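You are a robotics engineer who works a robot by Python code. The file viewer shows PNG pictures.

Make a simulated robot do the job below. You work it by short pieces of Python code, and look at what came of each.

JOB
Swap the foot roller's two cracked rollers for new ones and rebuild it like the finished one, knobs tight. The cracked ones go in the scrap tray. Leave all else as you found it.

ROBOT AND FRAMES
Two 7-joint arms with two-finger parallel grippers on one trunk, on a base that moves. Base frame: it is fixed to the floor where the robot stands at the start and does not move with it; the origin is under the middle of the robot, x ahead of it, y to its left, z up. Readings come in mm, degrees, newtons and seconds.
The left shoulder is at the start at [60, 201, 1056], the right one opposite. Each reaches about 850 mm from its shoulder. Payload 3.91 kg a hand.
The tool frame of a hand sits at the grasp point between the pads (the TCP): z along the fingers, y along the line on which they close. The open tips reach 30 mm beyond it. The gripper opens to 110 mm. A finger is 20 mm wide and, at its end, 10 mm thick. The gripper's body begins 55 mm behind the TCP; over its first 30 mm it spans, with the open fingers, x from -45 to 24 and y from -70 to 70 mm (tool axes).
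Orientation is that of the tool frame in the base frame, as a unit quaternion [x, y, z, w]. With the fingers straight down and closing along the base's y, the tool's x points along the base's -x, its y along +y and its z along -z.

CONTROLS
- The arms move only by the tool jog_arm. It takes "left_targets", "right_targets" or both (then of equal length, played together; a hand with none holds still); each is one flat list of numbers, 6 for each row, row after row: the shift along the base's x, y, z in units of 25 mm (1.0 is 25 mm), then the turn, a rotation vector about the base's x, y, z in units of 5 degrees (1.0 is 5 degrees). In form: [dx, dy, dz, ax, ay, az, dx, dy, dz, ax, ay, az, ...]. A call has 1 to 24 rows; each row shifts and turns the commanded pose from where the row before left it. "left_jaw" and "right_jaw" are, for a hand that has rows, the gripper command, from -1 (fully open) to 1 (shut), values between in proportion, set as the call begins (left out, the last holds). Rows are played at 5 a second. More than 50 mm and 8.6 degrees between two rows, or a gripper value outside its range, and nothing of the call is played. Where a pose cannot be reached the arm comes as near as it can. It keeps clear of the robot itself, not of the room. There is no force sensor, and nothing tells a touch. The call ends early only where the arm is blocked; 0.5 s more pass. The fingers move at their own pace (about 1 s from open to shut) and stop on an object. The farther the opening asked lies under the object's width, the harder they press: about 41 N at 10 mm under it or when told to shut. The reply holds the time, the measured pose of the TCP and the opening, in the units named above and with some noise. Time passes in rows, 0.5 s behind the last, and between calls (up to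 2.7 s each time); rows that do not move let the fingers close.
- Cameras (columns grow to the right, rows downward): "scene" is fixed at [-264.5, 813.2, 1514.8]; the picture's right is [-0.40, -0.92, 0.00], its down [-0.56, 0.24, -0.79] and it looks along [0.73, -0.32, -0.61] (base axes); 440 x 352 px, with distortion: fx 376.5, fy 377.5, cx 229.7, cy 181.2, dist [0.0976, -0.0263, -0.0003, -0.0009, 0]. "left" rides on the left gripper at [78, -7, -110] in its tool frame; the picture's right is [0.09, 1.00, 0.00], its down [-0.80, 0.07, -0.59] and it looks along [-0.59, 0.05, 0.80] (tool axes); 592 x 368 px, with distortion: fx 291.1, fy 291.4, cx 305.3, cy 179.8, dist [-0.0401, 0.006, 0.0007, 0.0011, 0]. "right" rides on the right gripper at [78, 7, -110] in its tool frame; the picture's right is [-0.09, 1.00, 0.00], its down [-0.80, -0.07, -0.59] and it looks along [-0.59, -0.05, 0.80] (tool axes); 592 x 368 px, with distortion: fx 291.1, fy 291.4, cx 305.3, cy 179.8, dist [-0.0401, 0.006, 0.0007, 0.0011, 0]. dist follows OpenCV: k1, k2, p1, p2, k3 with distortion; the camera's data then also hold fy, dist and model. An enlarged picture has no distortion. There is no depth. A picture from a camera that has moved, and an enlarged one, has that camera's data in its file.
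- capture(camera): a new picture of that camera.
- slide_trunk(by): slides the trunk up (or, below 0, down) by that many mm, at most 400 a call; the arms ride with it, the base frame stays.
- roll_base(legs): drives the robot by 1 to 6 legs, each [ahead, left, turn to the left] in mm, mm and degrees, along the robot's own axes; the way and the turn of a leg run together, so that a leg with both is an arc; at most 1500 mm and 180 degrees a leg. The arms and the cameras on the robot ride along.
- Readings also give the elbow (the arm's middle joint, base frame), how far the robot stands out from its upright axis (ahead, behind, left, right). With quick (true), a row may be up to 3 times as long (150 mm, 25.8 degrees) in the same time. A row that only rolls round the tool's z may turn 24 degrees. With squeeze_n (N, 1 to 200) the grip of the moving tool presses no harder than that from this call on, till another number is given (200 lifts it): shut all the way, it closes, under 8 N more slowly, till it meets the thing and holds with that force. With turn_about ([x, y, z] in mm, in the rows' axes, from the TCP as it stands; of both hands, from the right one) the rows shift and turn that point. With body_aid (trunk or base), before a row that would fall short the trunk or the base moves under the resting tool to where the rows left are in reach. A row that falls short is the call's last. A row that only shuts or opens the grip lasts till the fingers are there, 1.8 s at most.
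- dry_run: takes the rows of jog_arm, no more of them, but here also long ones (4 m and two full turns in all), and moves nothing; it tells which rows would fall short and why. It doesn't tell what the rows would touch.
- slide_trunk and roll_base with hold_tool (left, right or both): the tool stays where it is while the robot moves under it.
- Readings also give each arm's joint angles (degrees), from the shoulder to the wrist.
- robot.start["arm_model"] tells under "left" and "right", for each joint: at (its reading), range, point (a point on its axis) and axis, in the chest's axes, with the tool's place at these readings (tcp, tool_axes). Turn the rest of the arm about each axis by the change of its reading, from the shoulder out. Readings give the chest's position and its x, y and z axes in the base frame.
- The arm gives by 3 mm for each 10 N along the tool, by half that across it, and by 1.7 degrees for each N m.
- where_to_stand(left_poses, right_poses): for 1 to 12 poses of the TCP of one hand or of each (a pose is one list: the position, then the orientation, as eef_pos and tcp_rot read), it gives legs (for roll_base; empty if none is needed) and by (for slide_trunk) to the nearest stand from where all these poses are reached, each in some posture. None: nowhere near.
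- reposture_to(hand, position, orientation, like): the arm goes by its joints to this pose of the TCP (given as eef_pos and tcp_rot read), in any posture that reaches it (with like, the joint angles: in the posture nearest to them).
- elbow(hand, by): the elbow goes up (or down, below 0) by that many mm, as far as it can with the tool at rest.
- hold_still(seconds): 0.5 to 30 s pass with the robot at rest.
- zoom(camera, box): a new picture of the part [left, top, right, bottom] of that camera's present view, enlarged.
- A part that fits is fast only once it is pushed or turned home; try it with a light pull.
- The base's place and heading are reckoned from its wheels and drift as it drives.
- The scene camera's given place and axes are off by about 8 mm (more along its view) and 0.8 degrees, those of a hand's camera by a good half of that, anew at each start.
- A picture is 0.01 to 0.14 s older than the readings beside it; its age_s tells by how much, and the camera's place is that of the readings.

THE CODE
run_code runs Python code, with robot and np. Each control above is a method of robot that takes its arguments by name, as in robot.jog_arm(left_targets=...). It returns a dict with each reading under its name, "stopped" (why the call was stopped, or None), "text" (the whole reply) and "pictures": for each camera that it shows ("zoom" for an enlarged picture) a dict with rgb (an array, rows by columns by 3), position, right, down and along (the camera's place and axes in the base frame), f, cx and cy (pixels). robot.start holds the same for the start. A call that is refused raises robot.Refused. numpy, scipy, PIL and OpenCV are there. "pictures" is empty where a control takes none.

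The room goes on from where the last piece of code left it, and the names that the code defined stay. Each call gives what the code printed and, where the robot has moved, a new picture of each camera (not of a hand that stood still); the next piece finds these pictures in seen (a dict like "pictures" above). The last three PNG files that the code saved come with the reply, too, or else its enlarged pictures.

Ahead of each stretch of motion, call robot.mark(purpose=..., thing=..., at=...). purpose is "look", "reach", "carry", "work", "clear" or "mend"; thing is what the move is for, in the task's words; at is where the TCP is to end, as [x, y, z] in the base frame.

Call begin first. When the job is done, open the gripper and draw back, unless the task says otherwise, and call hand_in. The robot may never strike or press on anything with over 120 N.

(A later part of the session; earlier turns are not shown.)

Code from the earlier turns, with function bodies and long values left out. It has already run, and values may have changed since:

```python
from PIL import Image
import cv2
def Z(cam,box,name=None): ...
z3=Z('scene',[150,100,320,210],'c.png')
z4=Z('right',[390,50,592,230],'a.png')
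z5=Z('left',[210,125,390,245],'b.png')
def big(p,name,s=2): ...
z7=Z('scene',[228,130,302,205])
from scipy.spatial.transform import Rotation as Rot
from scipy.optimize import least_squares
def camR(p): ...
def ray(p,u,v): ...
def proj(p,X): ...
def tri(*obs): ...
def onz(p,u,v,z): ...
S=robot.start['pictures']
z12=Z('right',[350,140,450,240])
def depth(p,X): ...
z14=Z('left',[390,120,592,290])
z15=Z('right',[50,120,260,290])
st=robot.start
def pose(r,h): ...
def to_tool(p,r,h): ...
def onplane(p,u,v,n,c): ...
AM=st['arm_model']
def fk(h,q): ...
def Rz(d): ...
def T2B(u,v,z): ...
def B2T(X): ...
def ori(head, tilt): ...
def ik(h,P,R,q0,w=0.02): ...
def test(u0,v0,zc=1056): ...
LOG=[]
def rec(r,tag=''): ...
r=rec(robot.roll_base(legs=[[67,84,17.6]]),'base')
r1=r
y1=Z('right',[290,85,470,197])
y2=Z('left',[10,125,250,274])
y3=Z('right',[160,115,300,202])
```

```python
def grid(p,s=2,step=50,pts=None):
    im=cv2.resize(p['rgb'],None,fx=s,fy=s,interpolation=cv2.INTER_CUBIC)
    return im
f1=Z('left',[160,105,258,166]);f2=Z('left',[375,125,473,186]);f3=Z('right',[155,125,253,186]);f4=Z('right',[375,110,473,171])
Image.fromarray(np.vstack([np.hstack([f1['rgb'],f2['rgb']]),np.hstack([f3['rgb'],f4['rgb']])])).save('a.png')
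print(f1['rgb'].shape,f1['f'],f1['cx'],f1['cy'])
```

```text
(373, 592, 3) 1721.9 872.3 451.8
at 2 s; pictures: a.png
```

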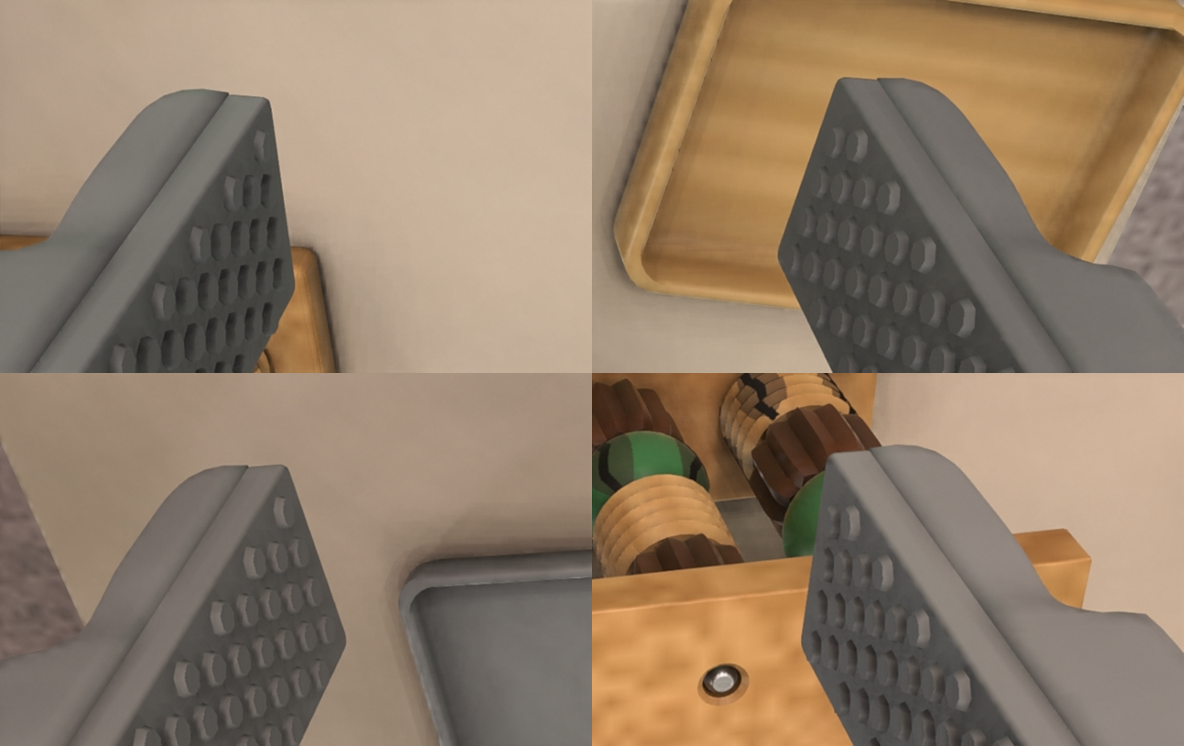

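```python
def nominal(h):
    s=1 if h=='left' else -1
    a=np.radians(36.55); Rm=np.array([[0,1,0],[-np.cos(a),0,-np.sin(a)],[-np.sin(a),0,np.cos(a)]])
    Q=Rz(-5*s)
    return Q@np.array([78.3,0,-110]), Rm@Q.T
print(nominal('left'),to_tool(S['left'],st,'left')['along'],to_tool(y2,r1,'left')['along'],to_tool(y1,r1,'right')['along'],to_tool(S['right'],st,'right')['along'])
def nrm(p,u,v):
    o,d=ray(p,u,v); c=camR(p)@d; return c[:2]/c[2]
def orth(M):
    U,_,V=np.linalg.svd(M); return U@V
# fingertip observations: (hand, normalized xy, name)
FO=[]
for h,p,sy,a,b in [('left',f1,-1,(270,98),(295,289)),('left',f2,1,(246,77),(185,257)),('right',f3,-1,(287,91),(347,268)),('right',f4,1,(238,81),(209,272))]:
    FO.append((h,nrm(p,*a),('tip',1,sy)));FO.append((h,nrm(p,*b),('tip',-1,sy)))
for h,p,uv,k in [('left',z14,(329/2,623/2),('s1',1)),('left',z14,(687/2,644/2),('s2',1)),('left',y2,(578/2,592/2),('s2',-1)),('left',y2,(1010/2,616/2),('s1',-1)),
                 ('right',z15,(418/2,664/2),('s2',-1)),('right',z15,(770/2,647/2),('s1',-1)),('right',S['right'],(406.6,258.8),('s1',1)),('right',S['right'],(498.6,253.6),('s2',1))]:
    FO.append((h,nrm(p,*uv),k))
VIEWS={}  # name -> (cam, pos, R, epoch)
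OBS=[]
def add(view,cam,p,pts,s=1,epoch=1,sig=1.0):
    if view not in VIEWS: VIEWS[view]=(cam,np.array(p['position'],float),orth(camR(p)),epoch)
    for n,(u,v) in pts.items():
        OBS.append((view,n,nrm(p,(u+.5)/s-.5,(v+.5)/s-.5),sig/p['f']))
add('sc','scene',z7,dict(Btip=(413,131),Ctip=(528,69),kA=(293,137),tNL=(274,273),tFL=(155,203),uNL=(274,319),uFL=(155,246)),2)
add('sc','scene',z7,dict(bNL=(278,681),bFL=(137,597),bNR=(728,407)),2,sig=2.5)
add('sc','scene',z7,dict(gTop=(29,371),A3=(284,383),D3=(622,190),C1=(503,423)),2,sig=1.5)
add('sc','scene',z3,dict(tNR=(387,112)),1,sig=1.5)
add('sc','scene',S['scene'],dict(tabNR=(383,155),tabNL=(120,333)),1,sig=1.5)
add('r0','right',z4,dict(Ctip=(409,218),Btip=(493,192),kD=(344,260)),1,0)
add('r0','right',z4,dict(bNL=(473,39),bNR=(206,138)),1,0,sig=2)
add('r0','right',z12,dict(rTop=(712,299)),2,0)
add('r0','right',S['right'],dict(tabNR=(262,117)),1,0,sig=1.5)
add('l0','left',z5,dict(Btip=(303,318),tNL=(477,246),uNL=(474,224),tFL=(495,325)),1,0)
add('l0','left',z5,dict(bNL=(437,50),bNR=(75,132),bFL=(456,144),A3=(405,202)),1,0,sig=2)
add('r1','right',y1,dict(Ctip=(463,528),Btip=(695,504),kD=(241,604),tNR=(88,479),uNR=(86,443),tFR=(111,652),tNL=(1100,371),uNL=(1074,337)),2)
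add('r1','right',y1,dict(bNR=(93,175),bNL=(874,82),bFR=(120,368),D3=(224,406),C1=(397,268)),2,sig=2)
add('r1','right',y3,dict(rTop=(999,486)),2)
add('r1','right',seen['right'],dict(tabNR=(124,60)),1,sig=1.5)
add('l1','left',y2,dict(tNR=(77,399),uNR=(116,364),kD=(176,514),gTop=(951,469)),2)
add('l1','left',y2,dict(bNR=(404,111),bFL=(1021,269),bNL=(1001,123)),2,sig=2)
add('l1','left',seen['left'],dict(tabNL=(488,106)),1,sig=1.5)
G0=dict(cx=533,cy=352,yaw=19,zt=955,pitch=55,L=225,W=52,T=17,bL=215,bW=65,zb=803,tipd=2,kh=22,rh=33,zt0=788,fx=10,fy=55.5,fz=30,sx=20,sy1=30,sy2=55,sz=-62)
FREE=dict(gTop=[624,458,825],rTop=[677,216,825],tabNR=[525,-90,788],tabNL=[226,845,788])
def fpt(n,g):
    P=g['pitch']; rod=dict(A=1.5*P,B=.5*P,C=-.5*P,D=-1.5*P)
    if n in('Btip','Ctip'): l=[0,rod[n[0]],g['zt']-g['tipd']]
    elif n in('kA','kD'): l=[0,rod[n[1]],g['zt']+g['kh']]
    elif n[0] in 'tub' and len(n)==3:
        su=-1 if n[1]=='N' else 1; sv=1 if n[2]=='L' else -1
        l=[su*g['bW']/2,sv*g['bL']/2,g['zb']] if n[0]=='b' else [su*g['W']/2,sv*g['L']/2,g['zt']-(g['T'] if n[0]=='u' else 0)]
    else: l=[0,rod[n[0]],g['zb']+(int(n[1])-.5)*g['rh']]
    return Rz(g['yaw'])@np.array(l)+[g['cx'],g['cy'],0]
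def bundle(verbose=True,vs=(0.5,0.08)):
    global CAL,GG,PTS
    gk=list(G0);fk_=list(FREE);vk=[v for v in VIEWS if VIEWS[v][0]!='scene']
    x0=np.r_[[G0[k] for k in gk],np.ravel([FREE[k] for k in fk_]),np.zeros(18+3+6*len(vk))]
    def un(x):
        g=dict(zip(gk,x));i=len(gk);P=dict(zip(fk_,x[i:i+3*len(fk_)].reshape(-1,3)));i+=3*len(fk_)
        C=dict(zip(('left','right','scene'),x[i:i+18].reshape(3,6)));i+=18
        return g,P,C,x[i:i+3],dict(zip(vk,x[i+3:].reshape(-1,6)))
    def app(pos,R,c): return pos+R.T@c[:3], Rot.from_rotvec(np.radians(c[3:])).as_matrix()@R
    def f(x,show=False):
        g,P,C,b,V=un(x);res=[];cams={}
        for v,(cam,pos,R,ep) in VIEWS.items():
            pos,R=app(pos,R,C[cam])
            if cam!='scene':
                pos,R=app(pos,R,V[v])
                if ep==0: Q=Rz(b[2]);pos=Q@pos+[b[0],b[1],0];R=R@Q.T
            cams[v]=(pos,R)
        for v,n,xy,s in OBS:
            X=P[n] if n in P else fpt(n,g);pos,R=cams[v];c=R@(X-pos);e=(c[:2]/c[2]-xy)/s;res+=list(e)
            if show and np.abs(e).max()>2: print('  resid',v,n,e)
        for h,xy,k in FO:
            X=np.array([k[1]*g['fx'],k[2]*g['fy'],g['fz']]) if k[0]=='tip' else np.array([g['sx'],k[1]*g['sy'+k[0][1]],g['sz']])
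            pos,R=app(*nominal(h),C[h]);c=R@(X-pos);e=(c[:2]/c[2]-xy)/0.0012;res+=list(e)
            if show and np.abs(e).max()>2: print('  resid',h,k,e)
        res+=list(C['left']/[4,4,4,.5,.5,.5])+list(C['right']/[4,4,4,.5,.5,.5])+list(C['scene']/[8,8,12,.8,.8,.8])+list(b/[4,4,.4])
        for v in vk: res+=list(V[v]/np.repeat(vs,3))
        res+=[(g['fx']-10)/.5,(g['fy']-55.5)/.7,(g['fz']-30)/.7,(g['sx']-20)/5,(P['tabNR'][2]-g['zt0'])/1,(P['tabNL'][2]-g['zt0'])/1]
        return np.array(res)
    s=least_squares(f,x0,loss='soft_l1',f_scale=1.5)
    g,P,C,b,V=un(s.x);CAL=C;GG=g;PTS=P
    sd=np.sqrt(np.diag(np.linalg.pinv(s.jac.T@s.jac)))
    if verbose:
        f(s.x,True);print('cost',s.cost,len(s.fun))
        print({k:(round(g[k],1),round(sd[i],1)) for i,k in enumerate(gk)});print(P);print(C,b);print(V)
    G0.update(g);FREE.update(P)
def cal(p,cam):
    c=CAL[cam];R=orth(camR(p));q=dict(p);q['position']=np.array(p['position'])+R.T@c[:3]
    q['right'],q['down'],q['along']=Rot.from_rotvec(np.radians(c[3:])).as_matrix()@R
    return q
bundle()
```

```text
(array([  78.  ,   -6.82, -110.  ]), array([[ 0.09,  1.  ,  0.  ],
       [-0.8 ,  0.07, -0.6 ],
       [-0.59,  0.05,  0.8 ]])) [-0.59  0.05  0.8 ] [-0.59  0.05  0.81] [-0.59 -0.05  0.81] [-0.59 -0.05  0.8 ]
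  resid sc bNL [0.11 2.53]
  resid l1 bNL [-0.78  2.2 ]
cost 26.14297738225174 193
{'cx': (np.float64(536.4), np.float64(1.8)), 'cy': (np.float64(354.5), np.float64(0.8)), 'yaw': (np.float64(20.1), np.float64(0.1)), 'zt': (np.float64(945.9), np.float64(2.4)), 'pitch': (np.float64(52.5), np.float64(0.3)), 'L': (np.float64(220.4), np.float64(0.9)), 'W': (np.float64(49.1), np.float64(0.5)), 'T': (np.float64(15.1), np.float64(0.4)), 'bL': (np.float64(219.6), np.float64(1.2)), 'bW': (np.float64(63.8), np.float64(1.0)), 'zb': (np.float64(790.9), np.float64(3.1)), 'tipd': (np.float64(0.9), np.float64(0.5)), 'kh': (np.float64(20.1), np.float64(0.5)), 'rh': (np.float64(34.5), np.float64(0.4)), 'zt0': (np.float64(777.4), np.float64(5.4)), 'fx': (np.float64(9.7), np.float64(0.1)), 'fy': (np.float64(55.8), np.float64(0.6)), 'fz': (np.float64(29.9), np.float64(0.7)), 'sx': (np.float64(23.7), np.float64(1.2)), 'sy1': (np.float64(25.0), np.float64(0.6)), 'sy2': (np.float64(45.6), np.float64(1.1)), 'sz': (np.float64(-64.6), np.float64(1.5))}
{'gTop': array([629.93, 464.77, 811.14]), 'rTop': array([677.49, 214.36, 817.49]), 'tabNR': array([528.37, -93.12, 777.51]), 'tabNL': array([220.09, 852.78, 777.34])}
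{'left': array([-1.17, -1.35,  1.54, -0.  ,  0.53, -0.03]), 'right': array([ 0.42, -2.93,  1.72,  0.12,  0.57,  0.12]), 'scene': array([ 0.76, -0.31, -6.37,  0.54,  0.43,  0.21])} [ 0.35 -1.23  0.37]
{'r0': array([-0.04, -0.1 ,  0.09, -0.05,  0.03,  0.02]), 'l0': array([0.01, 0.04, 0.01, 0.03, 0.01, 0.04]), 'r1': array([ 0.09,  0.17, -0.03,  0.04, -0.02,  0.01]), 'l1': array([-0.05, -0.11, -0.06, -0.01,  0.02, -0.08])}
at 2 s; pictures: none, as the robot has not moved
```

```python
from scipy.spatial.transform import Slerp
def tcp_from_cam(p,h):
    pos,Rm=nominal(h); R=orth(camR(p)).T@Rm
    return np.array(p['position'])-R@pos,R
for h in('left','right'):
    for rr in (st,r1):
        t,R=tcp_from_cam(rr['pictures'][h],h)
        ca=np.array(rr['chest axes']).T
        print(h,t,rr[h+'_eef_pos'],ca@fk(h,rr[h+'_joint angles'])[0]+rr['chest position'],Rot.from_matrix(R@ori(180,90).T).as_rotvec()*57.3,Rot.from_matrix(pose(rr,h)[1]@ori(180,90).T).as_rotvec()*57.3)
def F2B(u,v,z): return Rz(GG['yaw'])@np.array([u,v,z],float)+[GG['cx'],GG['cy'],0]
def B2F(X): return Rz(-GG['yaw'])@(np.array(X,float)-[GG['cx'],GG['cy'],0])
def dense(P0,R0,wps,blend=25):
    # polyline with rounded corners; returns dense positions, rotations, speed caps
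    Ps=[np.array(P0,float)];Rs=[R0];Vs=[]
    for w in wps:
        Ps.append(np.array(w[0],float));Rs.append(Rs[-1] if w[1] is None else w[1]);Vs.append(w[2] if len(w)>2 else 45)
    P=[Ps[0]];R=[Rs[0]];V=[Vs[0]];idx=[0]
    for i in range(len(wps)):
        rv=Rot.from_matrix(Rs[i+1]@Rs[i].T).as_rotvec()
        n=max(2,int(max(np.linalg.norm(Ps[i+1]-Ps[i]),np.degrees(np.linalg.norm(rv))*3)))
        for k in range(1,n+1):
            P.append(Ps[i]+(Ps[i+1]-Ps[i])*k/n);R.append(Rot.from_rotvec(rv*k/n).as_matrix()@Rs[i]);V.append(Vs[i])
        idx.append(len(P)-1)
    P=np.array(P)
    for j in range(1,len(idx)-1):
        b=wps[j-1][3] if len(wps[j-1])>3 else blend
        m=int(min(b,(idx[j]-idx[j-1])*.49,(idx[j+1]-idx[j])*.49))
        if m>=2:
            a,c,e=P[idx[j]-m].copy(),P[idx[j]].copy(),P[idx[j]+m].copy()
            for k in range(2*m+1):
                s=k/(2*m);P[idx[j]-m+k]=(1-s)**2*a+2*s*(1-s)*c+s*s*e
    return P,R,np.array(V,float)
def timing(P,R,V,acc=18,wmax=8.0):
    ds=np.linalg.norm(np.diff(P,axis=0),axis=1)
    Q=Rot.from_matrix(np.array(R));da=np.degrees((Q[1:]*Q[:-1].inv()).magnitude())
    d=np.maximum(np.maximum(ds,da*45/wmax),1e-6)
    cap=np.where(ds>1e-6,np.minimum(45,V[1:]*d/np.maximum(ds,1e-6)),45)
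    v=np.minimum(np.r_[cap,0],np.r_[0,cap]);v[0]=v[-1]=min(4,cap.min())
    for i in range(1,len(v)): v[i]=min(v[i],np.sqrt(v[i-1]**2+2*acc*d[i-1]))
    for i in range(len(v)-2,-1,-1): v[i]=min(v[i],np.sqrt(v[i+1]**2+2*acc*d[i]))
    return np.r_[0,np.cumsum(d/((v[1:]+v[:-1])/2))],Q
def plan(h,wps,n=None):
    P,R,V=dense(*CMD[h],wps);T,Q=timing(P,R,V)
    n=n or max(1,int(np.ceil(T[-1])))
    ts=np.linspace(0,T[-1],n+1);ts[-1]=T[-1]
    Pk=np.c_[[np.interp(ts,T,P[:,i]) for i in range(3)]].T;Qk=Slerp(T,Q)(ts)
    rows=np.c_[np.diff(Pk,axis=0)/25,np.degrees((Qk[1:]*Qk[:-1].inv()).as_rotvec())/5]
    return rows,Pk,Qk
def jaw(g): return float(np.clip(1-2*g/110,-1,1))
def apply_rows(h,rows):
    P,R=CMD[h]
    for w in rows: P=P+w[:3]*25;R=Rot.from_rotvec(np.radians(w[3:]*5)).as_matrix()@R
    CMD[h]=(P,R)
def report(r,tag):
    LOG.append((tag,r,{h:(CMD[h][0].copy(),CMD[h][1].copy()) for h in CMD}))
    print(tag,'t',r['t'],'stopped',r['stopped'])
    for h in('left','right'):
        t,R=pose(r,h);P,Rc=CMD[h]
        s=f"  {h} F{B2F(t).round(1)} err {(t-P).round(1)} rot {(Rot.from_matrix(R@Rc.T).as_rotvec()*57.3).round(1)}"
        if h in r['pictures']:
            t2,R2=tcp_from_cam(r['pictures'][h],h);s+=f" cam {(t2-P).round(1)}"
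        print(s,'gap',r[h+'_finger_gap'],'q',np.round(r[h+'_joint angles']).astype(int).tolist())
def play(rows,tag='',gaps={},dry=False,**kw):
    n=len(next(iter(rows.values())));k=int(np.ceil(n/24));cuts=np.linspace(0,n,k+1).round().astype(int)
    for a,b in zip(cuts[:-1],cuts[1:]):
        args={h+'_targets':[float(x) for x in np.ravel(rows[h][a:b])] for h in rows}
        if dry:
            print(n,'rows;',robot.dry_run(**args)['text']);return
        for h,g in gaps.items(): args[h+'_jaw']=jaw(g)
        r=robot.jog_arm(**args,**kw)
        for h in rows: apply_rows(h,rows[h][a:b])
        report(r,tag)
        if r['stopped'] or any(np.linalg.norm(pose(r,h)[0]-CMD[h][0])>9 for h in rows):
            print(r['text']);raise RuntimeError('move fell short')
    return r
def move(tag='',left=None,right=None,lg=None,rg=None,dry=False,**kw):
    W={h:w for h,w in(('left',left),('right',right)) if w}
    n=max(len(plan(h,w)[0]) for h,w in W.items())
    rows={h:plan(h,w,n)[0] for h,w in W.items()}
    if dry and n>24: rows={h:plan(h,w,24)[0] for h,w in W.items()};print('(',n,'rows)')
    return play(rows,tag,{h:g for h,g in(('left',lg),('right',rg)) if g is not None},dry,**kw)
def grip(h,g,tag='grip',**kw): return play({h:np.zeros((1,6))},tag,{h:g},**kw)
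CMD={h:((tcp_from_cam(r1['pictures'][h],h)[0]+pose(r1,h)[0])/2,ori(197.85,90)) for h in('left','right')}
Y=GG['yaw']
RB=ori(Y+90,0)
wl=[(F2B(-90,130,1090),ori(Y+100,90),45,60),(F2B(0,78.75,1035),ori(Y+20,90))]
wr=[(F2B(-10,-245,1000),ori(Y+90,12),45,60),(F2B(0,-172,936),RB)]
move(left=wl,right=wr,dry=True)
```

```text
left [ 308.76  367.32 1126.57] [311.0, 368.2, 1127.4] [ 309.64  365.64 1127.9 ] [-0.03  0.02 -0.03] [-0.11  0.11  0.  ]
Traceback (most recent call last):
  File "code14", line 8, in <module>
    t,R=tcp_from_cam(rr['pictures'][h],h)
                     ~~~~~~~~~~~~~~^^^
KeyError: 'left'
at 2 s; pictures: none, as the robot has not moved
```

```python
r1['pictures']={'left':y2,'right':y1}
for h in('left','right'):
    for rr in (st,r1):
        t,R=tcp_from_cam(rr['pictures'][h],h)
        ca=np.array(rr['chest axes']).T
        print(h,t,rr[h+'_eef_pos'],ca@fk(h,rr[h+'_joint angles'])[0]+rr['chest position'],Rot.from_matrix(R@ori(180,90).T).as_rotvec()*57.3,Rot.from_matrix(pose(rr,h)[1]@ori(180,90).T).as_rotvec()*57.3)
def F2B(u,v,z): return Rz(GG['yaw'])@np.array([u,v,z],float)+[GG['cx'],GG['cy'],0]
def B2F(X): return Rz(-GG['yaw'])@(np.array(X,float)-[GG['cx'],GG['cy'],0])
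def dense(P0,R0,wps,blend=25):
    Ps=[np.array(P0,float)];Rs=[R0];Vs=[]
    for w in wps:
        Ps.append(np.array(w[0],float));Rs.append(Rs[-1] if w[1] is None else w[1]);Vs.append(w[2] if len(w)>2 else 45)
    P=[Ps[0]];R=[Rs[0]];V=[Vs[0]];idx=[0]
    for i in range(len(wps)):
        rv=Rot.from_matrix(Rs[i+1]@Rs[i].T).as_rotvec()
        n=max(2,int(max(np.linalg.norm(Ps[i+1]-Ps[i]),np.degrees(np.linalg.norm(rv))*3)))
        for k in range(1,n+1):
            P.append(Ps[i]+(Ps[i+1]-Ps[i])*k/n);R.append(Rot.from_rotvec(rv*k/n).as_matrix()@Rs[i]);V.append(Vs[i])
        idx.append(len(P)-1)
    P=np.array(P)
    for j in range(1,len(idx)-1):
        b=wps[j-1][3] if len(wps[j-1])>3 else blend
        m=int(min(b,(idx[j]-idx[j-1])*.49,(idx[j+1]-idx[j])*.49))
        if m>=2:
            a,c,e=P[idx[j]-m].copy(),P[idx[j]].copy(),P[idx[j]+m].copy()
            for k in range(2*m+1):
                s=k/(2*m);P[idx[j]-m+k]=(1-s)**2*a+2*s*(1-s)*c+s*s*e
    return P,R,np.array(V,float)
def timing(P,R,V,acc=18,wmax=8.0):
    ds=np.linalg.norm(np.diff(P,axis=0),axis=1)
    Q=Rot.from_matrix(np.array(R));da=np.degrees((Q[1:]*Q[:-1].inv()).magnitude())
    d=np.maximum(np.maximum(ds,da*45/wmax),1e-6)
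    cap=np.where(ds>1e-6,np.minimum(45,V[1:]*d/np.maximum(ds,1e-6)),45)
    v=np.minimum(np.r_[cap,45],np.r_[45,cap]);v[0]=v[-1]=min(4,cap.min())
    for i in range(1,len(v)): v[i]=min(v[i],np.sqrt(v[i-1]**2+2*acc*d[i-1]))
    for i in range(len(v)-2,-1,-1): v[i]=min(v[i],np.sqrt(v[i+1]**2+2*acc*d[i]))
    return np.r_[0,np.cumsum(d/((v[1:]+v[:-1])/2))],Q
def plan(h,wps,n=None):
    P,R,V=dense(*CMD[h],wps);T,Q=timing(P,R,V)
    n=n or max(1,int(np.ceil(T[-1])))
    ts=np.linspace(0,T[-1],n+1);ts[-1]=T[-1]
    Pk=np.array([np.interp(ts,T,P[:,i]) for i in range(3)]).T;Qk=Slerp(T,Q)(ts)
    rows=np.c_[np.diff(Pk,axis=0)/25,np.degrees((Qk[1:]*Qk[:-1].inv()).as_rotvec())/5]
    return rows,Pk,Qk
def jaw(g): return float(np.clip(1-2*g/110,-1,1))
def apply_rows(h,rows):
    P,R=CMD[h]
    for w in rows: P=P+w[:3]*25;R=Rot.from_rotvec(np.radians(w[3:]*5)).as_matrix()@R
    CMD[h]=(P,R)
def report(r,tag):
    LOG.append((tag,r,{h:(CMD[h][0].copy(),CMD[h][1].copy()) for h in CMD}))
    print(tag,'t',r['t'],'stopped',r['stopped'])
    for h in('left','right'):
        t,R=pose(r,h);P,Rc=CMD[h]
        s=f"  {h} F{B2F(t).round(1)} err {(t-P).round(1)} rot {(Rot.from_matrix(R@Rc.T).as_rotvec()*57.3).round(1)}"
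        if h in r['pictures']:
            t2,R2=tcp_from_cam(r['pictures'][h],h);s+=f" cam {(t2-P).round(1)}"
        print(s,'gap',r[h+'_finger_gap'],'q',np.round(r[h+'_joint angles']).astype(int).tolist())
def play(rows,tag='',gaps={},dry=False,**kw):
    n=len(next(iter(rows.values())));k=int(np.ceil(n/24));cuts=np.linspace(0,n,k+1).round().astype(int)
    for a,b in zip(cuts[:-1],cuts[1:]):
        args={h+'_targets':[float(x) for x in np.ravel(rows[h][a:b])] for h in rows}
        if dry:
            print(n,'rows;',robot.dry_run(**args)['text']);return
        for h,g in gaps.items(): args[h+'_jaw']=jaw(g)
        r=robot.jog_arm(**args,**kw)
        for h in rows: apply_rows(h,rows[h][a:b])
        report(r,tag)
        if r['stopped'] or any(np.linalg.norm(pose(r,h)[0]-CMD[h][0])>9 for h in rows):
            print(r['text']);raise RuntimeError('move fell short')
    return r
def move(tag='',left=None,right=None,lg=None,rg=None,dry=False,**kw):
    W={h:w for h,w in(('left',left),('right',right)) if w}
    n=max(len(plan(h,w)[0]) for h,w in W.items())
    rows={h:plan(h,w,n)[0] for h,w in W.items()}
    if dry and n>24: rows={h:plan(h,w,24)[0] for h,w in W.items()};print('(',n,'rows)')
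    return play(rows,tag,{h:g for h,g in(('left',lg),('right',rg)) if g is not None},dry,**kw)
def grip(h,g,tag='grip',**kw): return play({h:np.zeros((1,6))},tag,{h:g},**kw)
CMD={h:((tcp_from_cam(r1['pictures'][h],h)[0]+pose(r1,h)[0])/2,ori(197.85,90)) for h in('left','right')}
Y=GG['yaw']
RB=ori(Y+90,0)
wl=[(F2B(-90,130,1090),ori(Y+100,90),45,60),(F2B(0,78.75,1035),ori(Y+20,90))]
wr=[(F2B(-10,-245,1000),ori(Y+90,12),45,60),(F2B(0,-172,936),RB)]
move(left=wl,right=wr,dry=True)
```

```text
left [ 308.76  367.32 1126.57] [311.0, 368.2, 1127.4] [ 309.64  365.64 1127.9 ] [-0.03  0.02 -0.03] [-0.11  0.11  0.  ]
left [ 236.5   537.34 1125.36] [236.1, 536.2, 1126.2] [ 236.15  536.03 1126.94] [-0.21  0.2  17.93] [-0.12 -0.   17.83]
right [ 375.97   10.17 1200.79] [376.5, 11.0, 1199.0] [ 375.96    8.44 1200.81] [-0.02  0.01 -0.05] [-0. -0.  0.]
right [ 407.06  217.46 1201.  ] [408.5, 218.3, 1200.5] [ 407.44  217.04 1200.97] [-0.17  0.28 17.81] [-0.12  0.12 17.83]
22 rows; every row is in reach
at 2 s; pictures: scene
```

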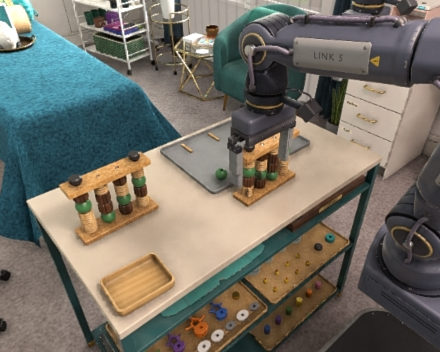

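```python
robot.mark(purpose='reach',thing='left knob and top bar of the foot roller',at=F2B(0,78.75,1035).tolist())
r=move('approach',left=wl,right=wr,lg=52,rg=68)
print(r['text'])
```

```text
approach t 7.3 stopped None
  left F[  -1.3   77.7 1037.6] err [-0.9 -1.4  2.6] rot [-0.1  0.1 -0.1] gap 52.4 q [0, 35, 15, 77, -29, 76, -136]
  right F[  -1.4 -172.6  936.2] err [-1.1 -1.   0.2] rot [ 0.1 -0.1  0.1] gap 68.6 q [4, 64, -14, 76, 76, 92, 37]
t: 7.3
left_eef_pos: [508.5, 427.0, 1037.6]
left_tcp_rot: [0.94, 0.342, -0.001, 0.001]
left_finger_gap: 52.4
left_joint angles: [-0.5, 34.7, 15.1, 76.9, -28.8, 76.0, -135.8]
left_elbow: [203.4, 450.4, 1317.8]
right_eef_pos: [594.4, 191.9, 936.2]
right_tcp_rot: [-0.404, -0.58, -0.406, 0.58]
right_finger_gap: 68.6
right_joint angles: [3.9, 64.3, -14.5, 76.4, 76.2, 92.1, 36.7]
right_elbow: [481.1, -56.5, 1188.0]
left joints allow a turn about the tool's z of: [40.0, -360.0]
right joints allow a turn about the tool's z of: [130.0, -210.0]
trunk travel left (down, up): [-500.0, 90.0]
robot x, y, heading: [50.9, 91.1, 17.8]
stands out: [633.0, 287.0, 369.0, 327.0]
chest position: [54.3, 92.7, 1056.8]
chest axes: [[0.9521, 0.3059, -0.0025], [-0.3059, 0.9521, 0.0], [0.0024, 0.0008, 1.0]]
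at 7 s; pictures: scene, right, left
```

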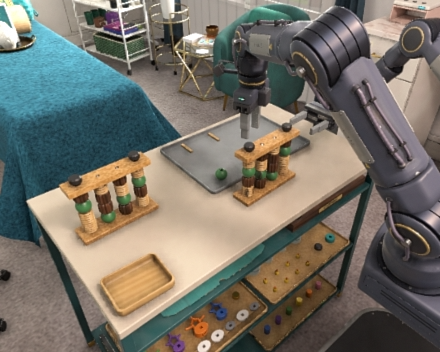

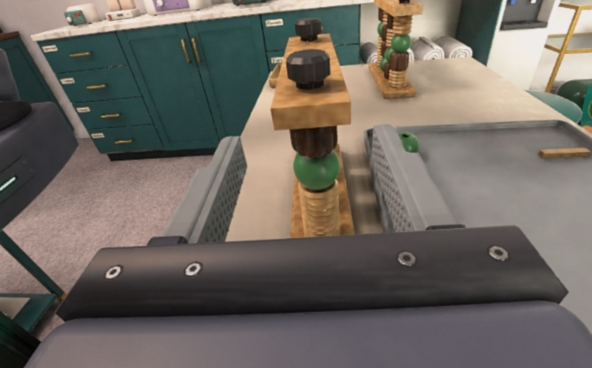

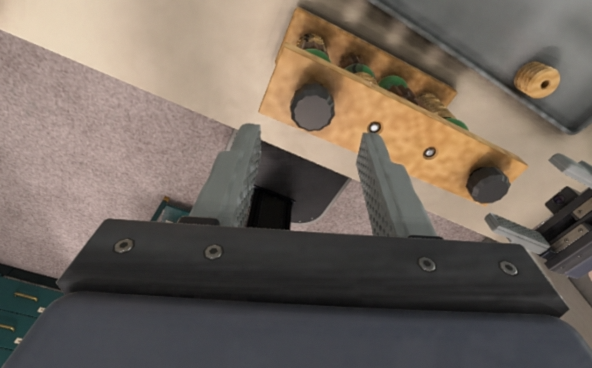

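```python
r2=r
w1=Z('left',[245,0,425,150]);big(w1,'a.png')
w2=Z('left',[400,45,592,225]);big(w2,'b.png')
w3=Z('right',[235,10,435,150]);big(w3,'c.png')
for h,p in(('left',w1),('right',w3)):
    print(tcp_from_cam(p,h)[0]-CMD[h][0], tcp_from_cam(seen[h],h)[0]-CMD[h][0])
    print({n:(proj(cal(p,h),fpt(n,GG))*2).round().tolist() for n in ('kA','kD','Btip','Ctip','tNL','tFL','tNR','tFR')})
```

```text
[-1.22  1.28  1.16] [-1.22  1.28  1.16]
{'kA': [479.0, 571.0], 'kD': [1360.0, 954.0], 'Btip': [783.0, 648.0], 'Ctip': [1054.0, 769.0], 'tNL': [217.0, 572.0], 'tFL': [340.0, 253.0], 'tNR': [1331.0, 1033.0], 'tFR': [1551.0, 837.0]}
[-2.46 -2.24  1.26] [-2.46 -2.24  1.26]
{'kA': [451.0, 77.0], 'kD': [452.0, 275.0], 'Btip': [461.0, 244.0], 'Ctip': [462.0, 324.0], 'tNL': [355.0, 162.0], 'tFL': [563.0, 142.0], 'tNR': [260.0, 540.0], 'tFR': [675.0, 506.0]}
at 7 s; pictures: a.png, b.png, c.png
```

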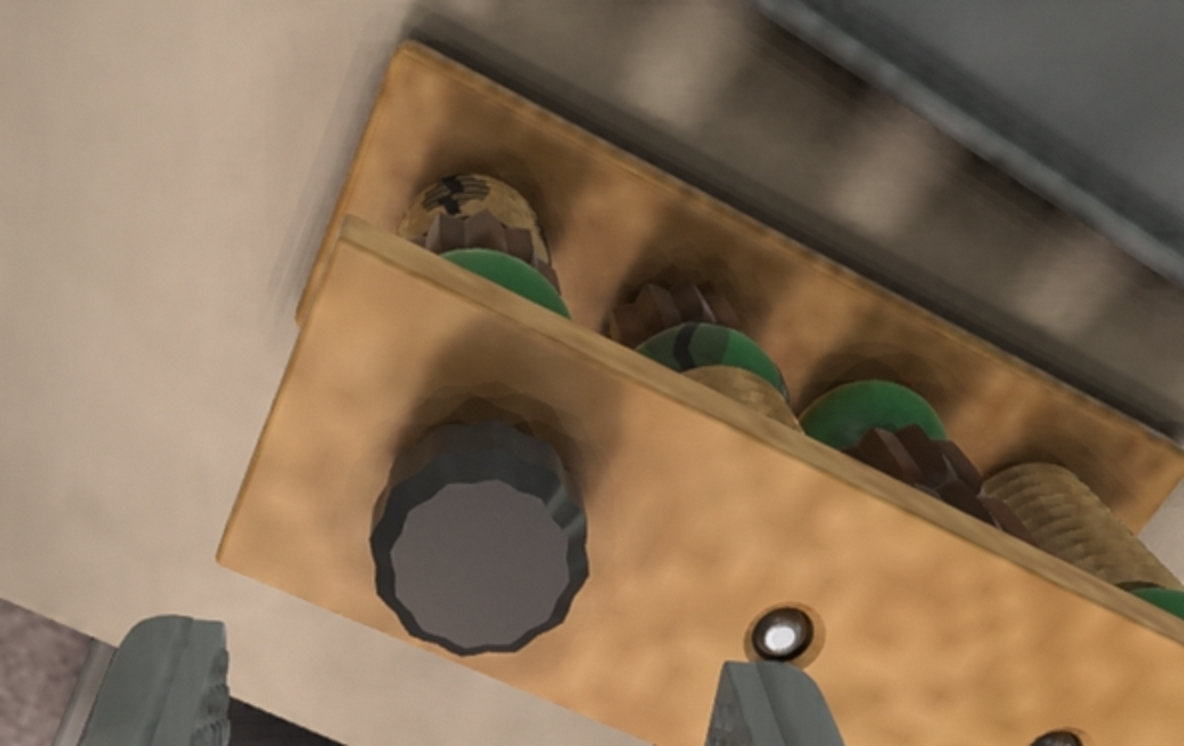

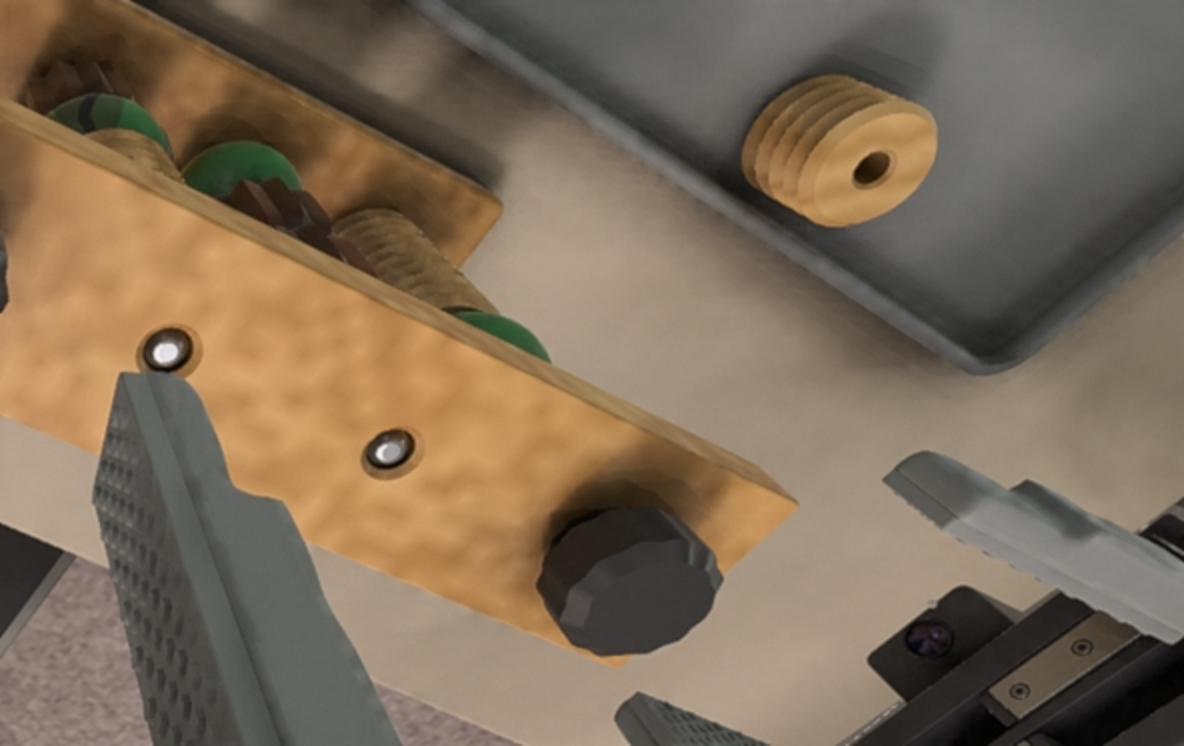

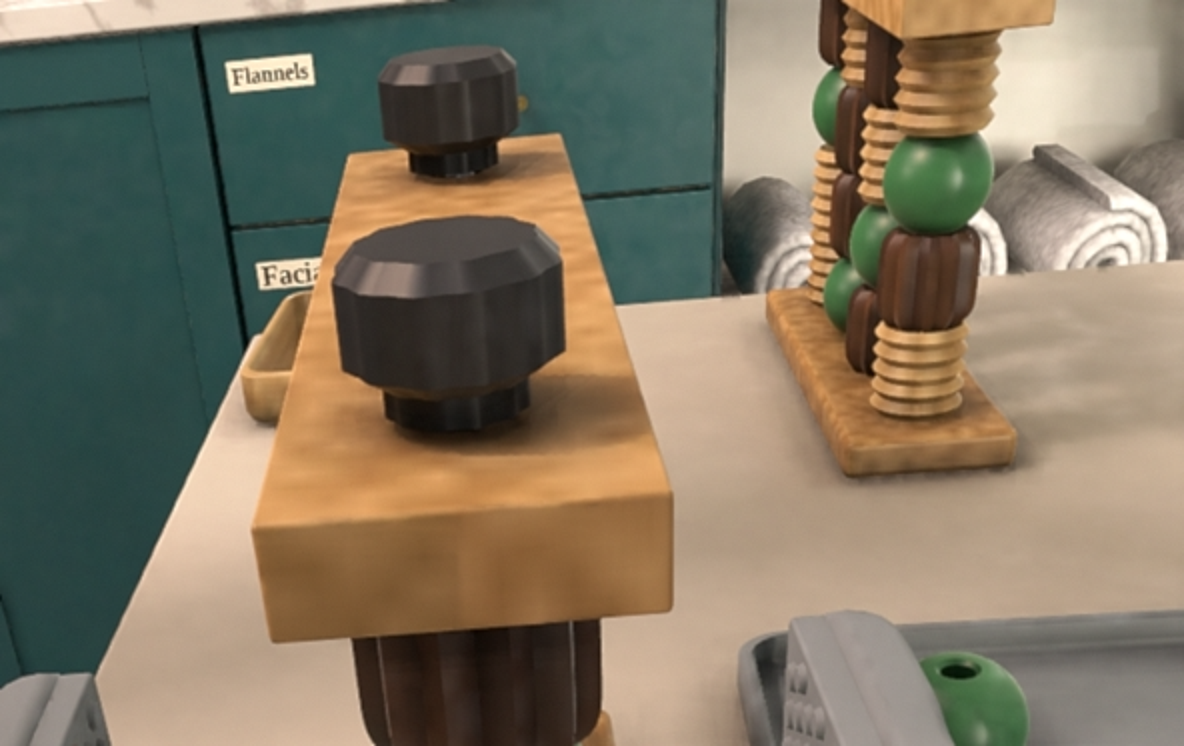

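```python
def fused(p,h,rr):
    # camera pose from the mean of the picture's pose and the TCP reading
    t1,R1=tcp_from_cam(p,h);t2,R2=pose(rr,h)
    t=(t1+t2)/2;R=orth(R1+R2);pos,Rm=nominal(h);q=dict(p);q['position']=t+R@pos
    q['right'],q['down'],q['along']=Rm@R.T
    return q
for v,h,rr,p in(('r0','right',st,S['right']),('l0','left',st,S['left']),('r1','right',r1,y1),('l1','left',r1,y2)):
    q=fused(p,h,rr);VIEWS[v]=(h,q['position'],camR(q),VIEWS[v][3])
add('l2','left',fused(w1,'left',r2),dict(kA=(480,564),Btip=(781,639),tNL=(217,560),tFL=(342,239),uFL=(347,214)),2)
add('l2','left',w1,dict(bFL=(401,46),bNL=(296,322)),2,sig=2)
add('l2','left',w2,dict(Ctip=(388,453),kD=(642,603),tFR=(799,503),tNR=(622,668),uFR=(759,464),rTop=(875,168)),2)
add('l2','left',w2,dict(bFR=(503,208)),2,sig=2)
add('r2','right',fused(w3,'right',r2),dict(kD=(448,241),kA=(448,56),tNL=(348,154),tFL=(560,133),tNR=(251,529),tFR=(673,491),uNR=(271,642),uFR=(672,610),gTop=(959,670)),2)
bundle(vs=(0.8,0.09))
print(B2F(CMD['left'][0]),B2F(CMD['right'][0]))
```

```text
resid sc bNL [0.03 2.49]
  resid r0 kD [2.98 1.06]
  resid l1 bNL [-1.31  2.19]
  resid l2 tNR [-2.18 -0.21]
  resid r2 kD [-1.29  2.67]
cost 48.52278621197764 251
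{'cx': (np.float64(537.0), np.float64(0.6)), 'cy': (np.float64(354.1), np.float64(0.6)), 'yaw': (np.float64(20.2), np.float64(0.1)), 'zt': (np.float64(946.3), np.float64(0.8)), 'pitch': (np.float64(52.1), np.float64(0.2)), 'L': (np.float64(219.8), np.float64(0.7)), 'W': (np.float64(49.2), np.float64(0.3)), 'T': (np.float64(14.9), np.float64(0.2)), 'bL': (np.float64(218.9), np.float64(0.9)), 'bW': (np.float64(63.2), np.float64(0.8)), 'zb': (np.float64(792.2), np.float64(1.2)), 'tipd': (np.float64(0.4), np.float64(0.4)), 'kh': (np.float64(21.5), np.float64(0.3)), 'rh': (np.float64(34.5), np.float64(0.4)), 'zt0': (np.float64(779.6), np.float64(4.5)), 'fx': (np.float64(9.7), np.float64(0.1)), 'fy': (np.float64(55.6), np.float64(0.4)), 'fz': (np.float64(29.5), np.float64(0.6)), 'sx': (np.float64(24.0), np.float64(0.9)), 'sy1': (np.float64(24.8), np.float64(0.5)), 'sy2': (np.float64(45.2), np.float64(0.9)), 'sz': (np.float64(-64.8), np.float64(1.0))}
{'gTop': array([625.06, 465.51, 816.99]), 'rTop': array([679.38, 215.02, 817.03]), 'tabNR': array([529.33, -91.65, 779.62]), 'tabNL': array([220.78, 851.31, 779.48])}
{'left': array([-1.09, -1.36,  1.85,  0.05,  0.55, -0.02]), 'right': array([ 0.32, -2.91,  2.04,  0.17,  0.53,  0.12]), 'scene': array([ 2.09, -0.4 , -3.66,  0.47,  0.48,  0.22])} [ 0.84 -2.02  0.4 ]
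{'r0': array([ 0.1 ,  0.24, -0.06, -0.02,  0.01, -0.02]), 'l0': array([-0.15, -0.25,  0.09,  0.02,  0.03,  0.06]), 'r1': array([-0.27,  0.01,  0.08,  0.  ,  0.01,  0.06]), 'l1': array([ 0.01,  0.01, -0.08, -0.  , -0.  , -0.04]), 'l2': array([-0.04,  0.63, -0.58,  0.04,  0.01, -0.06]), 'r2': array([ 0.25,  0.38,  0.94,  0.02, -0.04, -0.01])}
[  -0.38   79.32 1035.  ] [  -0.65 -171.43  936.  ]
at 7 s; pictures: none, as the robot has not moved
```

```python
Y=GG['yaw'];RB=ori(Y+90,0);PI=52.1
BI={'left':np.array([-.8,0,1.3]),'right':np.array([-1.2,-1.1,.5])}
robot.mark(purpose='reach',thing='left knob and top bar of the foot roller',at=F2B(0,1.5*PI,981).tolist())
r=move('to grasp',left=[(F2B(0,1.5*PI,981)-BI['left'],None,25)],right=[(F2B(0,-95,935)-BI['right'],RB,25)])
r3=r
v1=Z('left',[190,70,430,220]);big(v1,'a.png')
v2=Z('right',[180,60,440,240]);big(v2,'b.png')
v3=Z('scene',[228,100,330,182]);big(v3,'c.png')
print(tcp_from_cam(v1,'left')[0]-CMD['left'][0],tcp_from_cam(v2,'right')[0]-CMD['right'][0])
```

```text
to grasp t 8.9 stopped None
  left F[ -0.9  75.7 982.1] err [-0.8 -2.6  2.4] rot [-0.1  0.1 -0.1] gap 52.4 q [1, 38, 14, 82, -31, 68, -134]
  right F[ -0.5 -97.1 935. ] err [-1.  -3.2  0.5] rot [ 0. -0. -0.] gap 68.6 q [-3, 66, -12, 78, 81, 85, 36]
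[-1.95 -1.62  1.83] [ 0.02 -3.72  2.02]
at 9 s; pictures: scene, right, left, a.png, b.png, c.png
```

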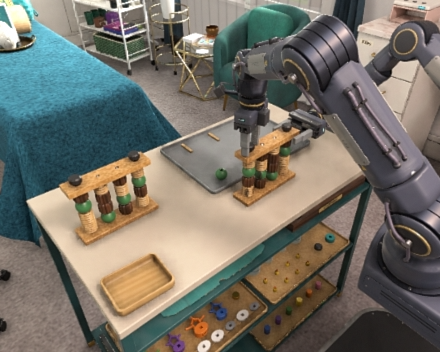

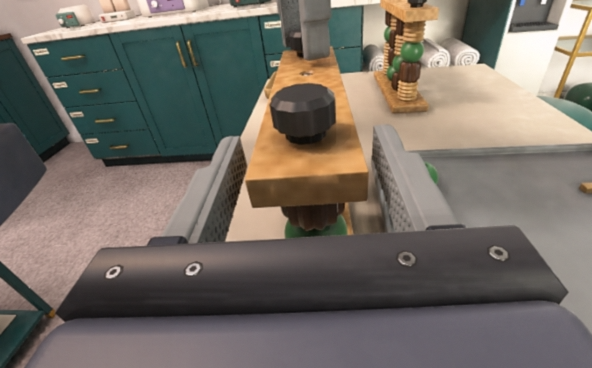

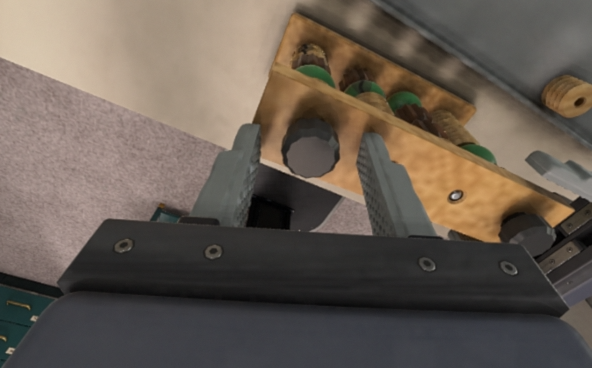

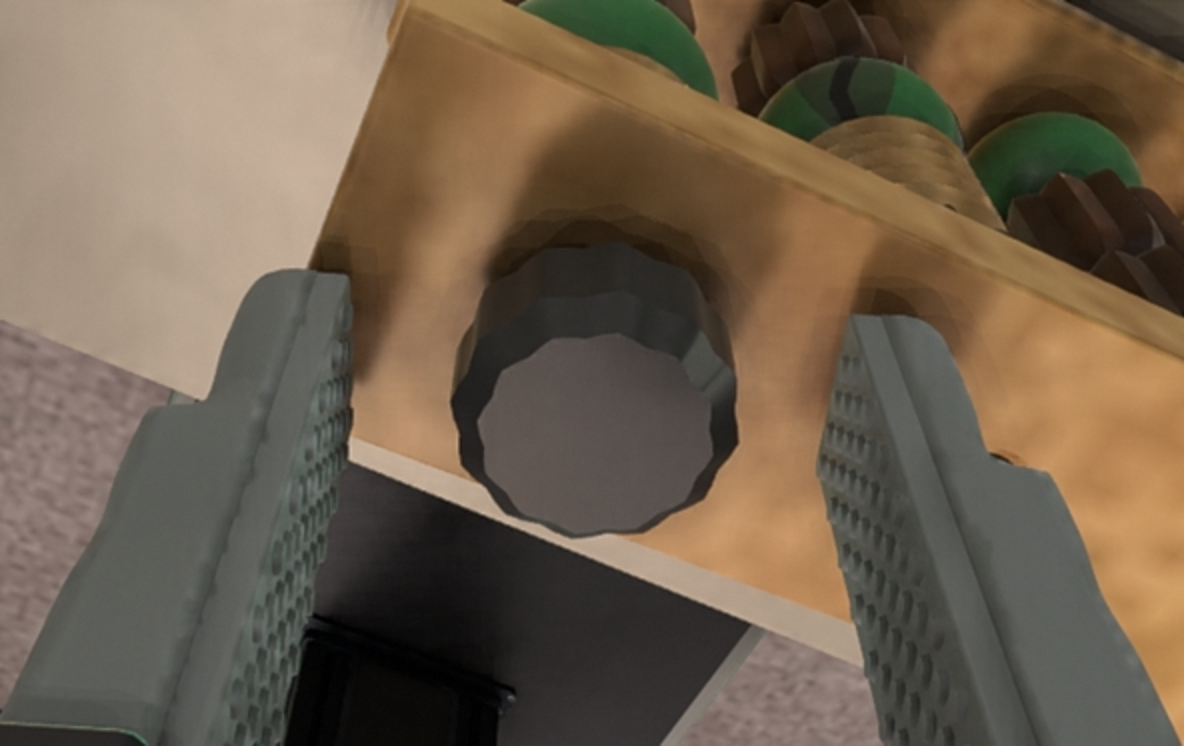

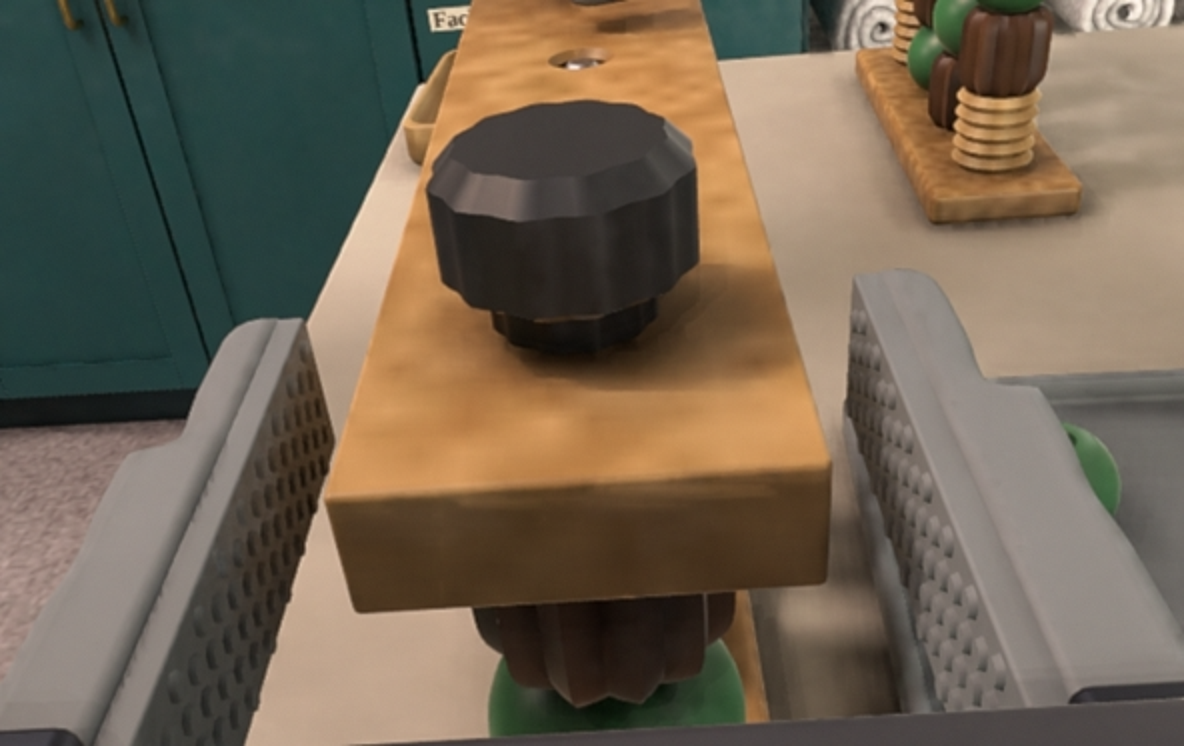

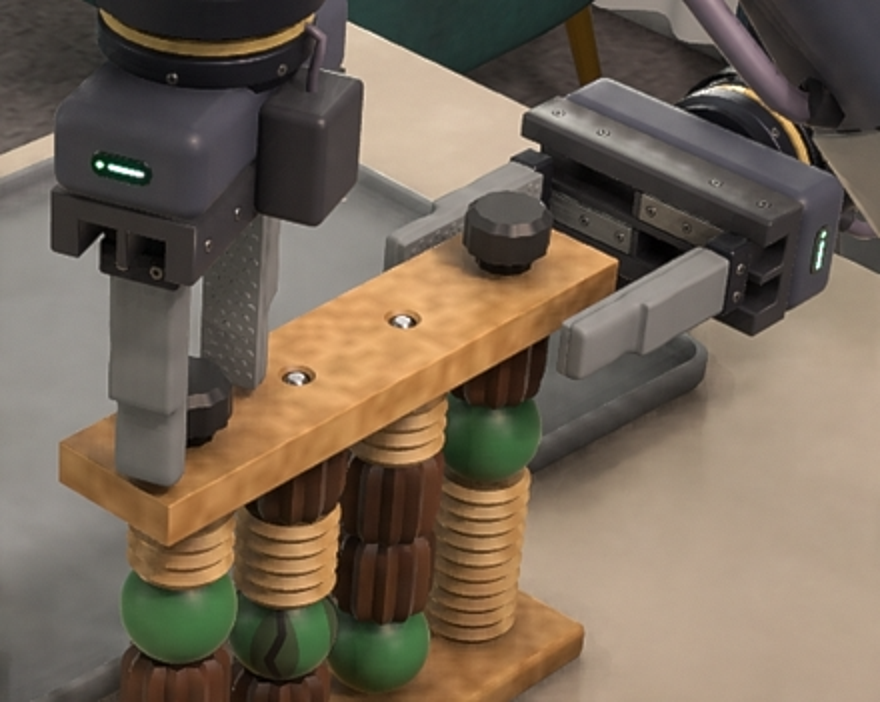

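```python
def tcam(p,h):
    pos,Rm=nominal(h);q=dict(p);q['position']=pos;q['right'],q['down'],q['along']=Rm
    return cal(q,h)
def h2(u,v): return ((u+.5)/2-.5,(v+.5)/2-.5)
q=tcam(v1,'left')
for zz in(12.5,13.5,14.5): print('knob',onplane(q,*h2(596,433),[0,0,1],zz),np.linalg.norm(onplane(q,*h2(479,425),[0,0,1],zz)-onplane(q,*h2(713,438),[0,0,1],zz)))
q0=tcam(w1,'left');print('top dia before',np.linalg.norm(onplane(q0,*h2(391,556),[0,0,1],68.5)-onplane(q0,*h2(570,570),[0,0,1],68.5)),onplane(q0,*h2(480,564),[0,0,1],68.5))
q=tcam(v2,'right')
for xx in (10.5,11.5):
    print([onplane(q,*h2(*uv),[1,0,0],xx) for uv in[(326,499),(831,461),(473,0),(701,0),(578,59)]])
print('fingers',onplane(q,*h2(305,319),[1,0,0],9.7),onplane(q,*h2(852,275),[1,0,0],9.7))
q=tcam(v1,'left');print('fingers',onplane(q,*h2(350,274),[1,0,0],9.7),onplane(q,*h2(850,314),[1,0,0],9.7))
```

```text
knob [ 3.04 -0.08 12.5 ] 23.365202883564628
knob [ 2.42 -0.02 13.5 ] 23.55958143495789
knob [ 1.79  0.05 14.5 ] 23.753959986351145
top dia before 23.81730939913563 [ 1.58  1.6  68.5 ]
[array([ 10.5 , -24.66, -11.52]), array([ 10.5 ,  25.39, -10.98]), array([ 10.5 , -24.41, 177.85]), array([ 10.5 ,  25.88, 159.99]), array([ 10.5 ,  -0.18, 126.32])]
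[array([ 11.5 , -24.19, -12.91]), array([ 11.5 ,  25.12, -12.38]), array([ 11.5 , -23.95, 173.7 ]), array([ 11.5 ,  25.61, 156.1 ]), array([ 11.5 ,  -0.07, 122.93])]
fingers [  9.7  -34.83  29.24] [ 9.7  34.62 29.55]
fingers [  9.7  -26.74  29.89] [ 9.7  26.81 29.59]
at 9 s; pictures: none, as the robot has not moved
```

```python
def roll(h,angs,tag='turn',gaps={},**kw):
    # pure roll about the tool's z; positive = anticlockwise seen from above for fingers down
    ax=-CMD[h][1][:,2]
    return play({h:np.array([np.r_[0,0,0,ax*a/5] for a in angs])},tag,gaps,**kw)
robot.mark(purpose='reach',thing='top bar (to steady the foot roller) and left knob',at=CMD['left'][0].tolist())
d=CMD['left'][1][:,0]*1.7; e=CMD['right'][1][:,1]*0.4
r=play({'left':np.array([np.r_[d/25,0,0,0],np.zeros(6),np.zeros(6)]),'right':np.array([np.r_[e/25,0,0,0],np.zeros(6),np.zeros(6)])},'hold bar',{'right':0})
r=grip('left',0)
KA=CMD['left'][0].copy();BAR0=(CMD['right'][0].copy(),CMD['right'][1].copy())
k0=Z('left',[190,70,430,220]);b0=Z('right',[240,0,380,120])
robot.mark(purpose='work',thing='left knob',at=KA.tolist())
r=roll('left',[4,8,12,14,12])
k1=Z('left',[190,70,430,220]);b1=Z('right',[240,0,380,120])
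def tile(ps,name='a.png',cols=2):
    ims=[p['rgb'] if isinstance(p,dict) else p for p in ps];H=max(i.shape[0] for i in ims);W=max(i.shape[1] for i in ims)
    ims=[np.pad(i,((0,H-i.shape[0]),(0,W-i.shape[1]),(0,0))) for i in ims]
    while len(ims)%cols: ims.append(np.zeros_like(ims[0]))
    Image.fromarray(np.vstack([np.hstack(ims[i:i+cols]) for i in range(0,len(ims),cols)])).save(name)
tile([k0,k1,b0,b1])
```

```text
hold bar t 10.2 stopped None
  left F[ -1.4  79.1 980.9] err [-3.7 -0.7  1.2] rot [-0.1  0.1 -0.1] gap 52.4 q [1, 38, 14, 81, -31, 68, -134]
  right F[  2.1 -96.7 936.7] err [ 1.  -2.2  2.2] rot [ 0.1  0.1 -0. ] gap 49.7 q [-3, 66, -12, 78, 81, 85, 36]
grip t 11.3 stopped None
  left F[ -1.3  79.1 980.7] err [-3.6 -0.7  1. ] rot [ 0.1 -0.1 -0.1] gap 29.2 q [1, 38, 14, 81, -31, 68, -134]
  right F[  2.1 -96.7 936.7] err [ 1.  -2.2  2.2] rot [ 0.1  0.2 -0. ] gap 49.7 q [-3, 66, -12, 78, 81, 85, 36]
turn t 12.7 stopped None
  left F[  1.2  77.4 983. ] err [-0.7 -1.4  3.3] rot [0.2 0.  0.1] gap 29.2 q [-6, 38, 4, 81, -24, 66, -88]
  right F[  1.7 -96.7 936.7] err [ 0.7 -2.3  2.2] rot [ 0.1  0.1 -0. ] gap 49.7 q [-3, 66, -12, 78, 81, 85, 36]
at 13 s; pictures: scene, right, left, a.png
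```

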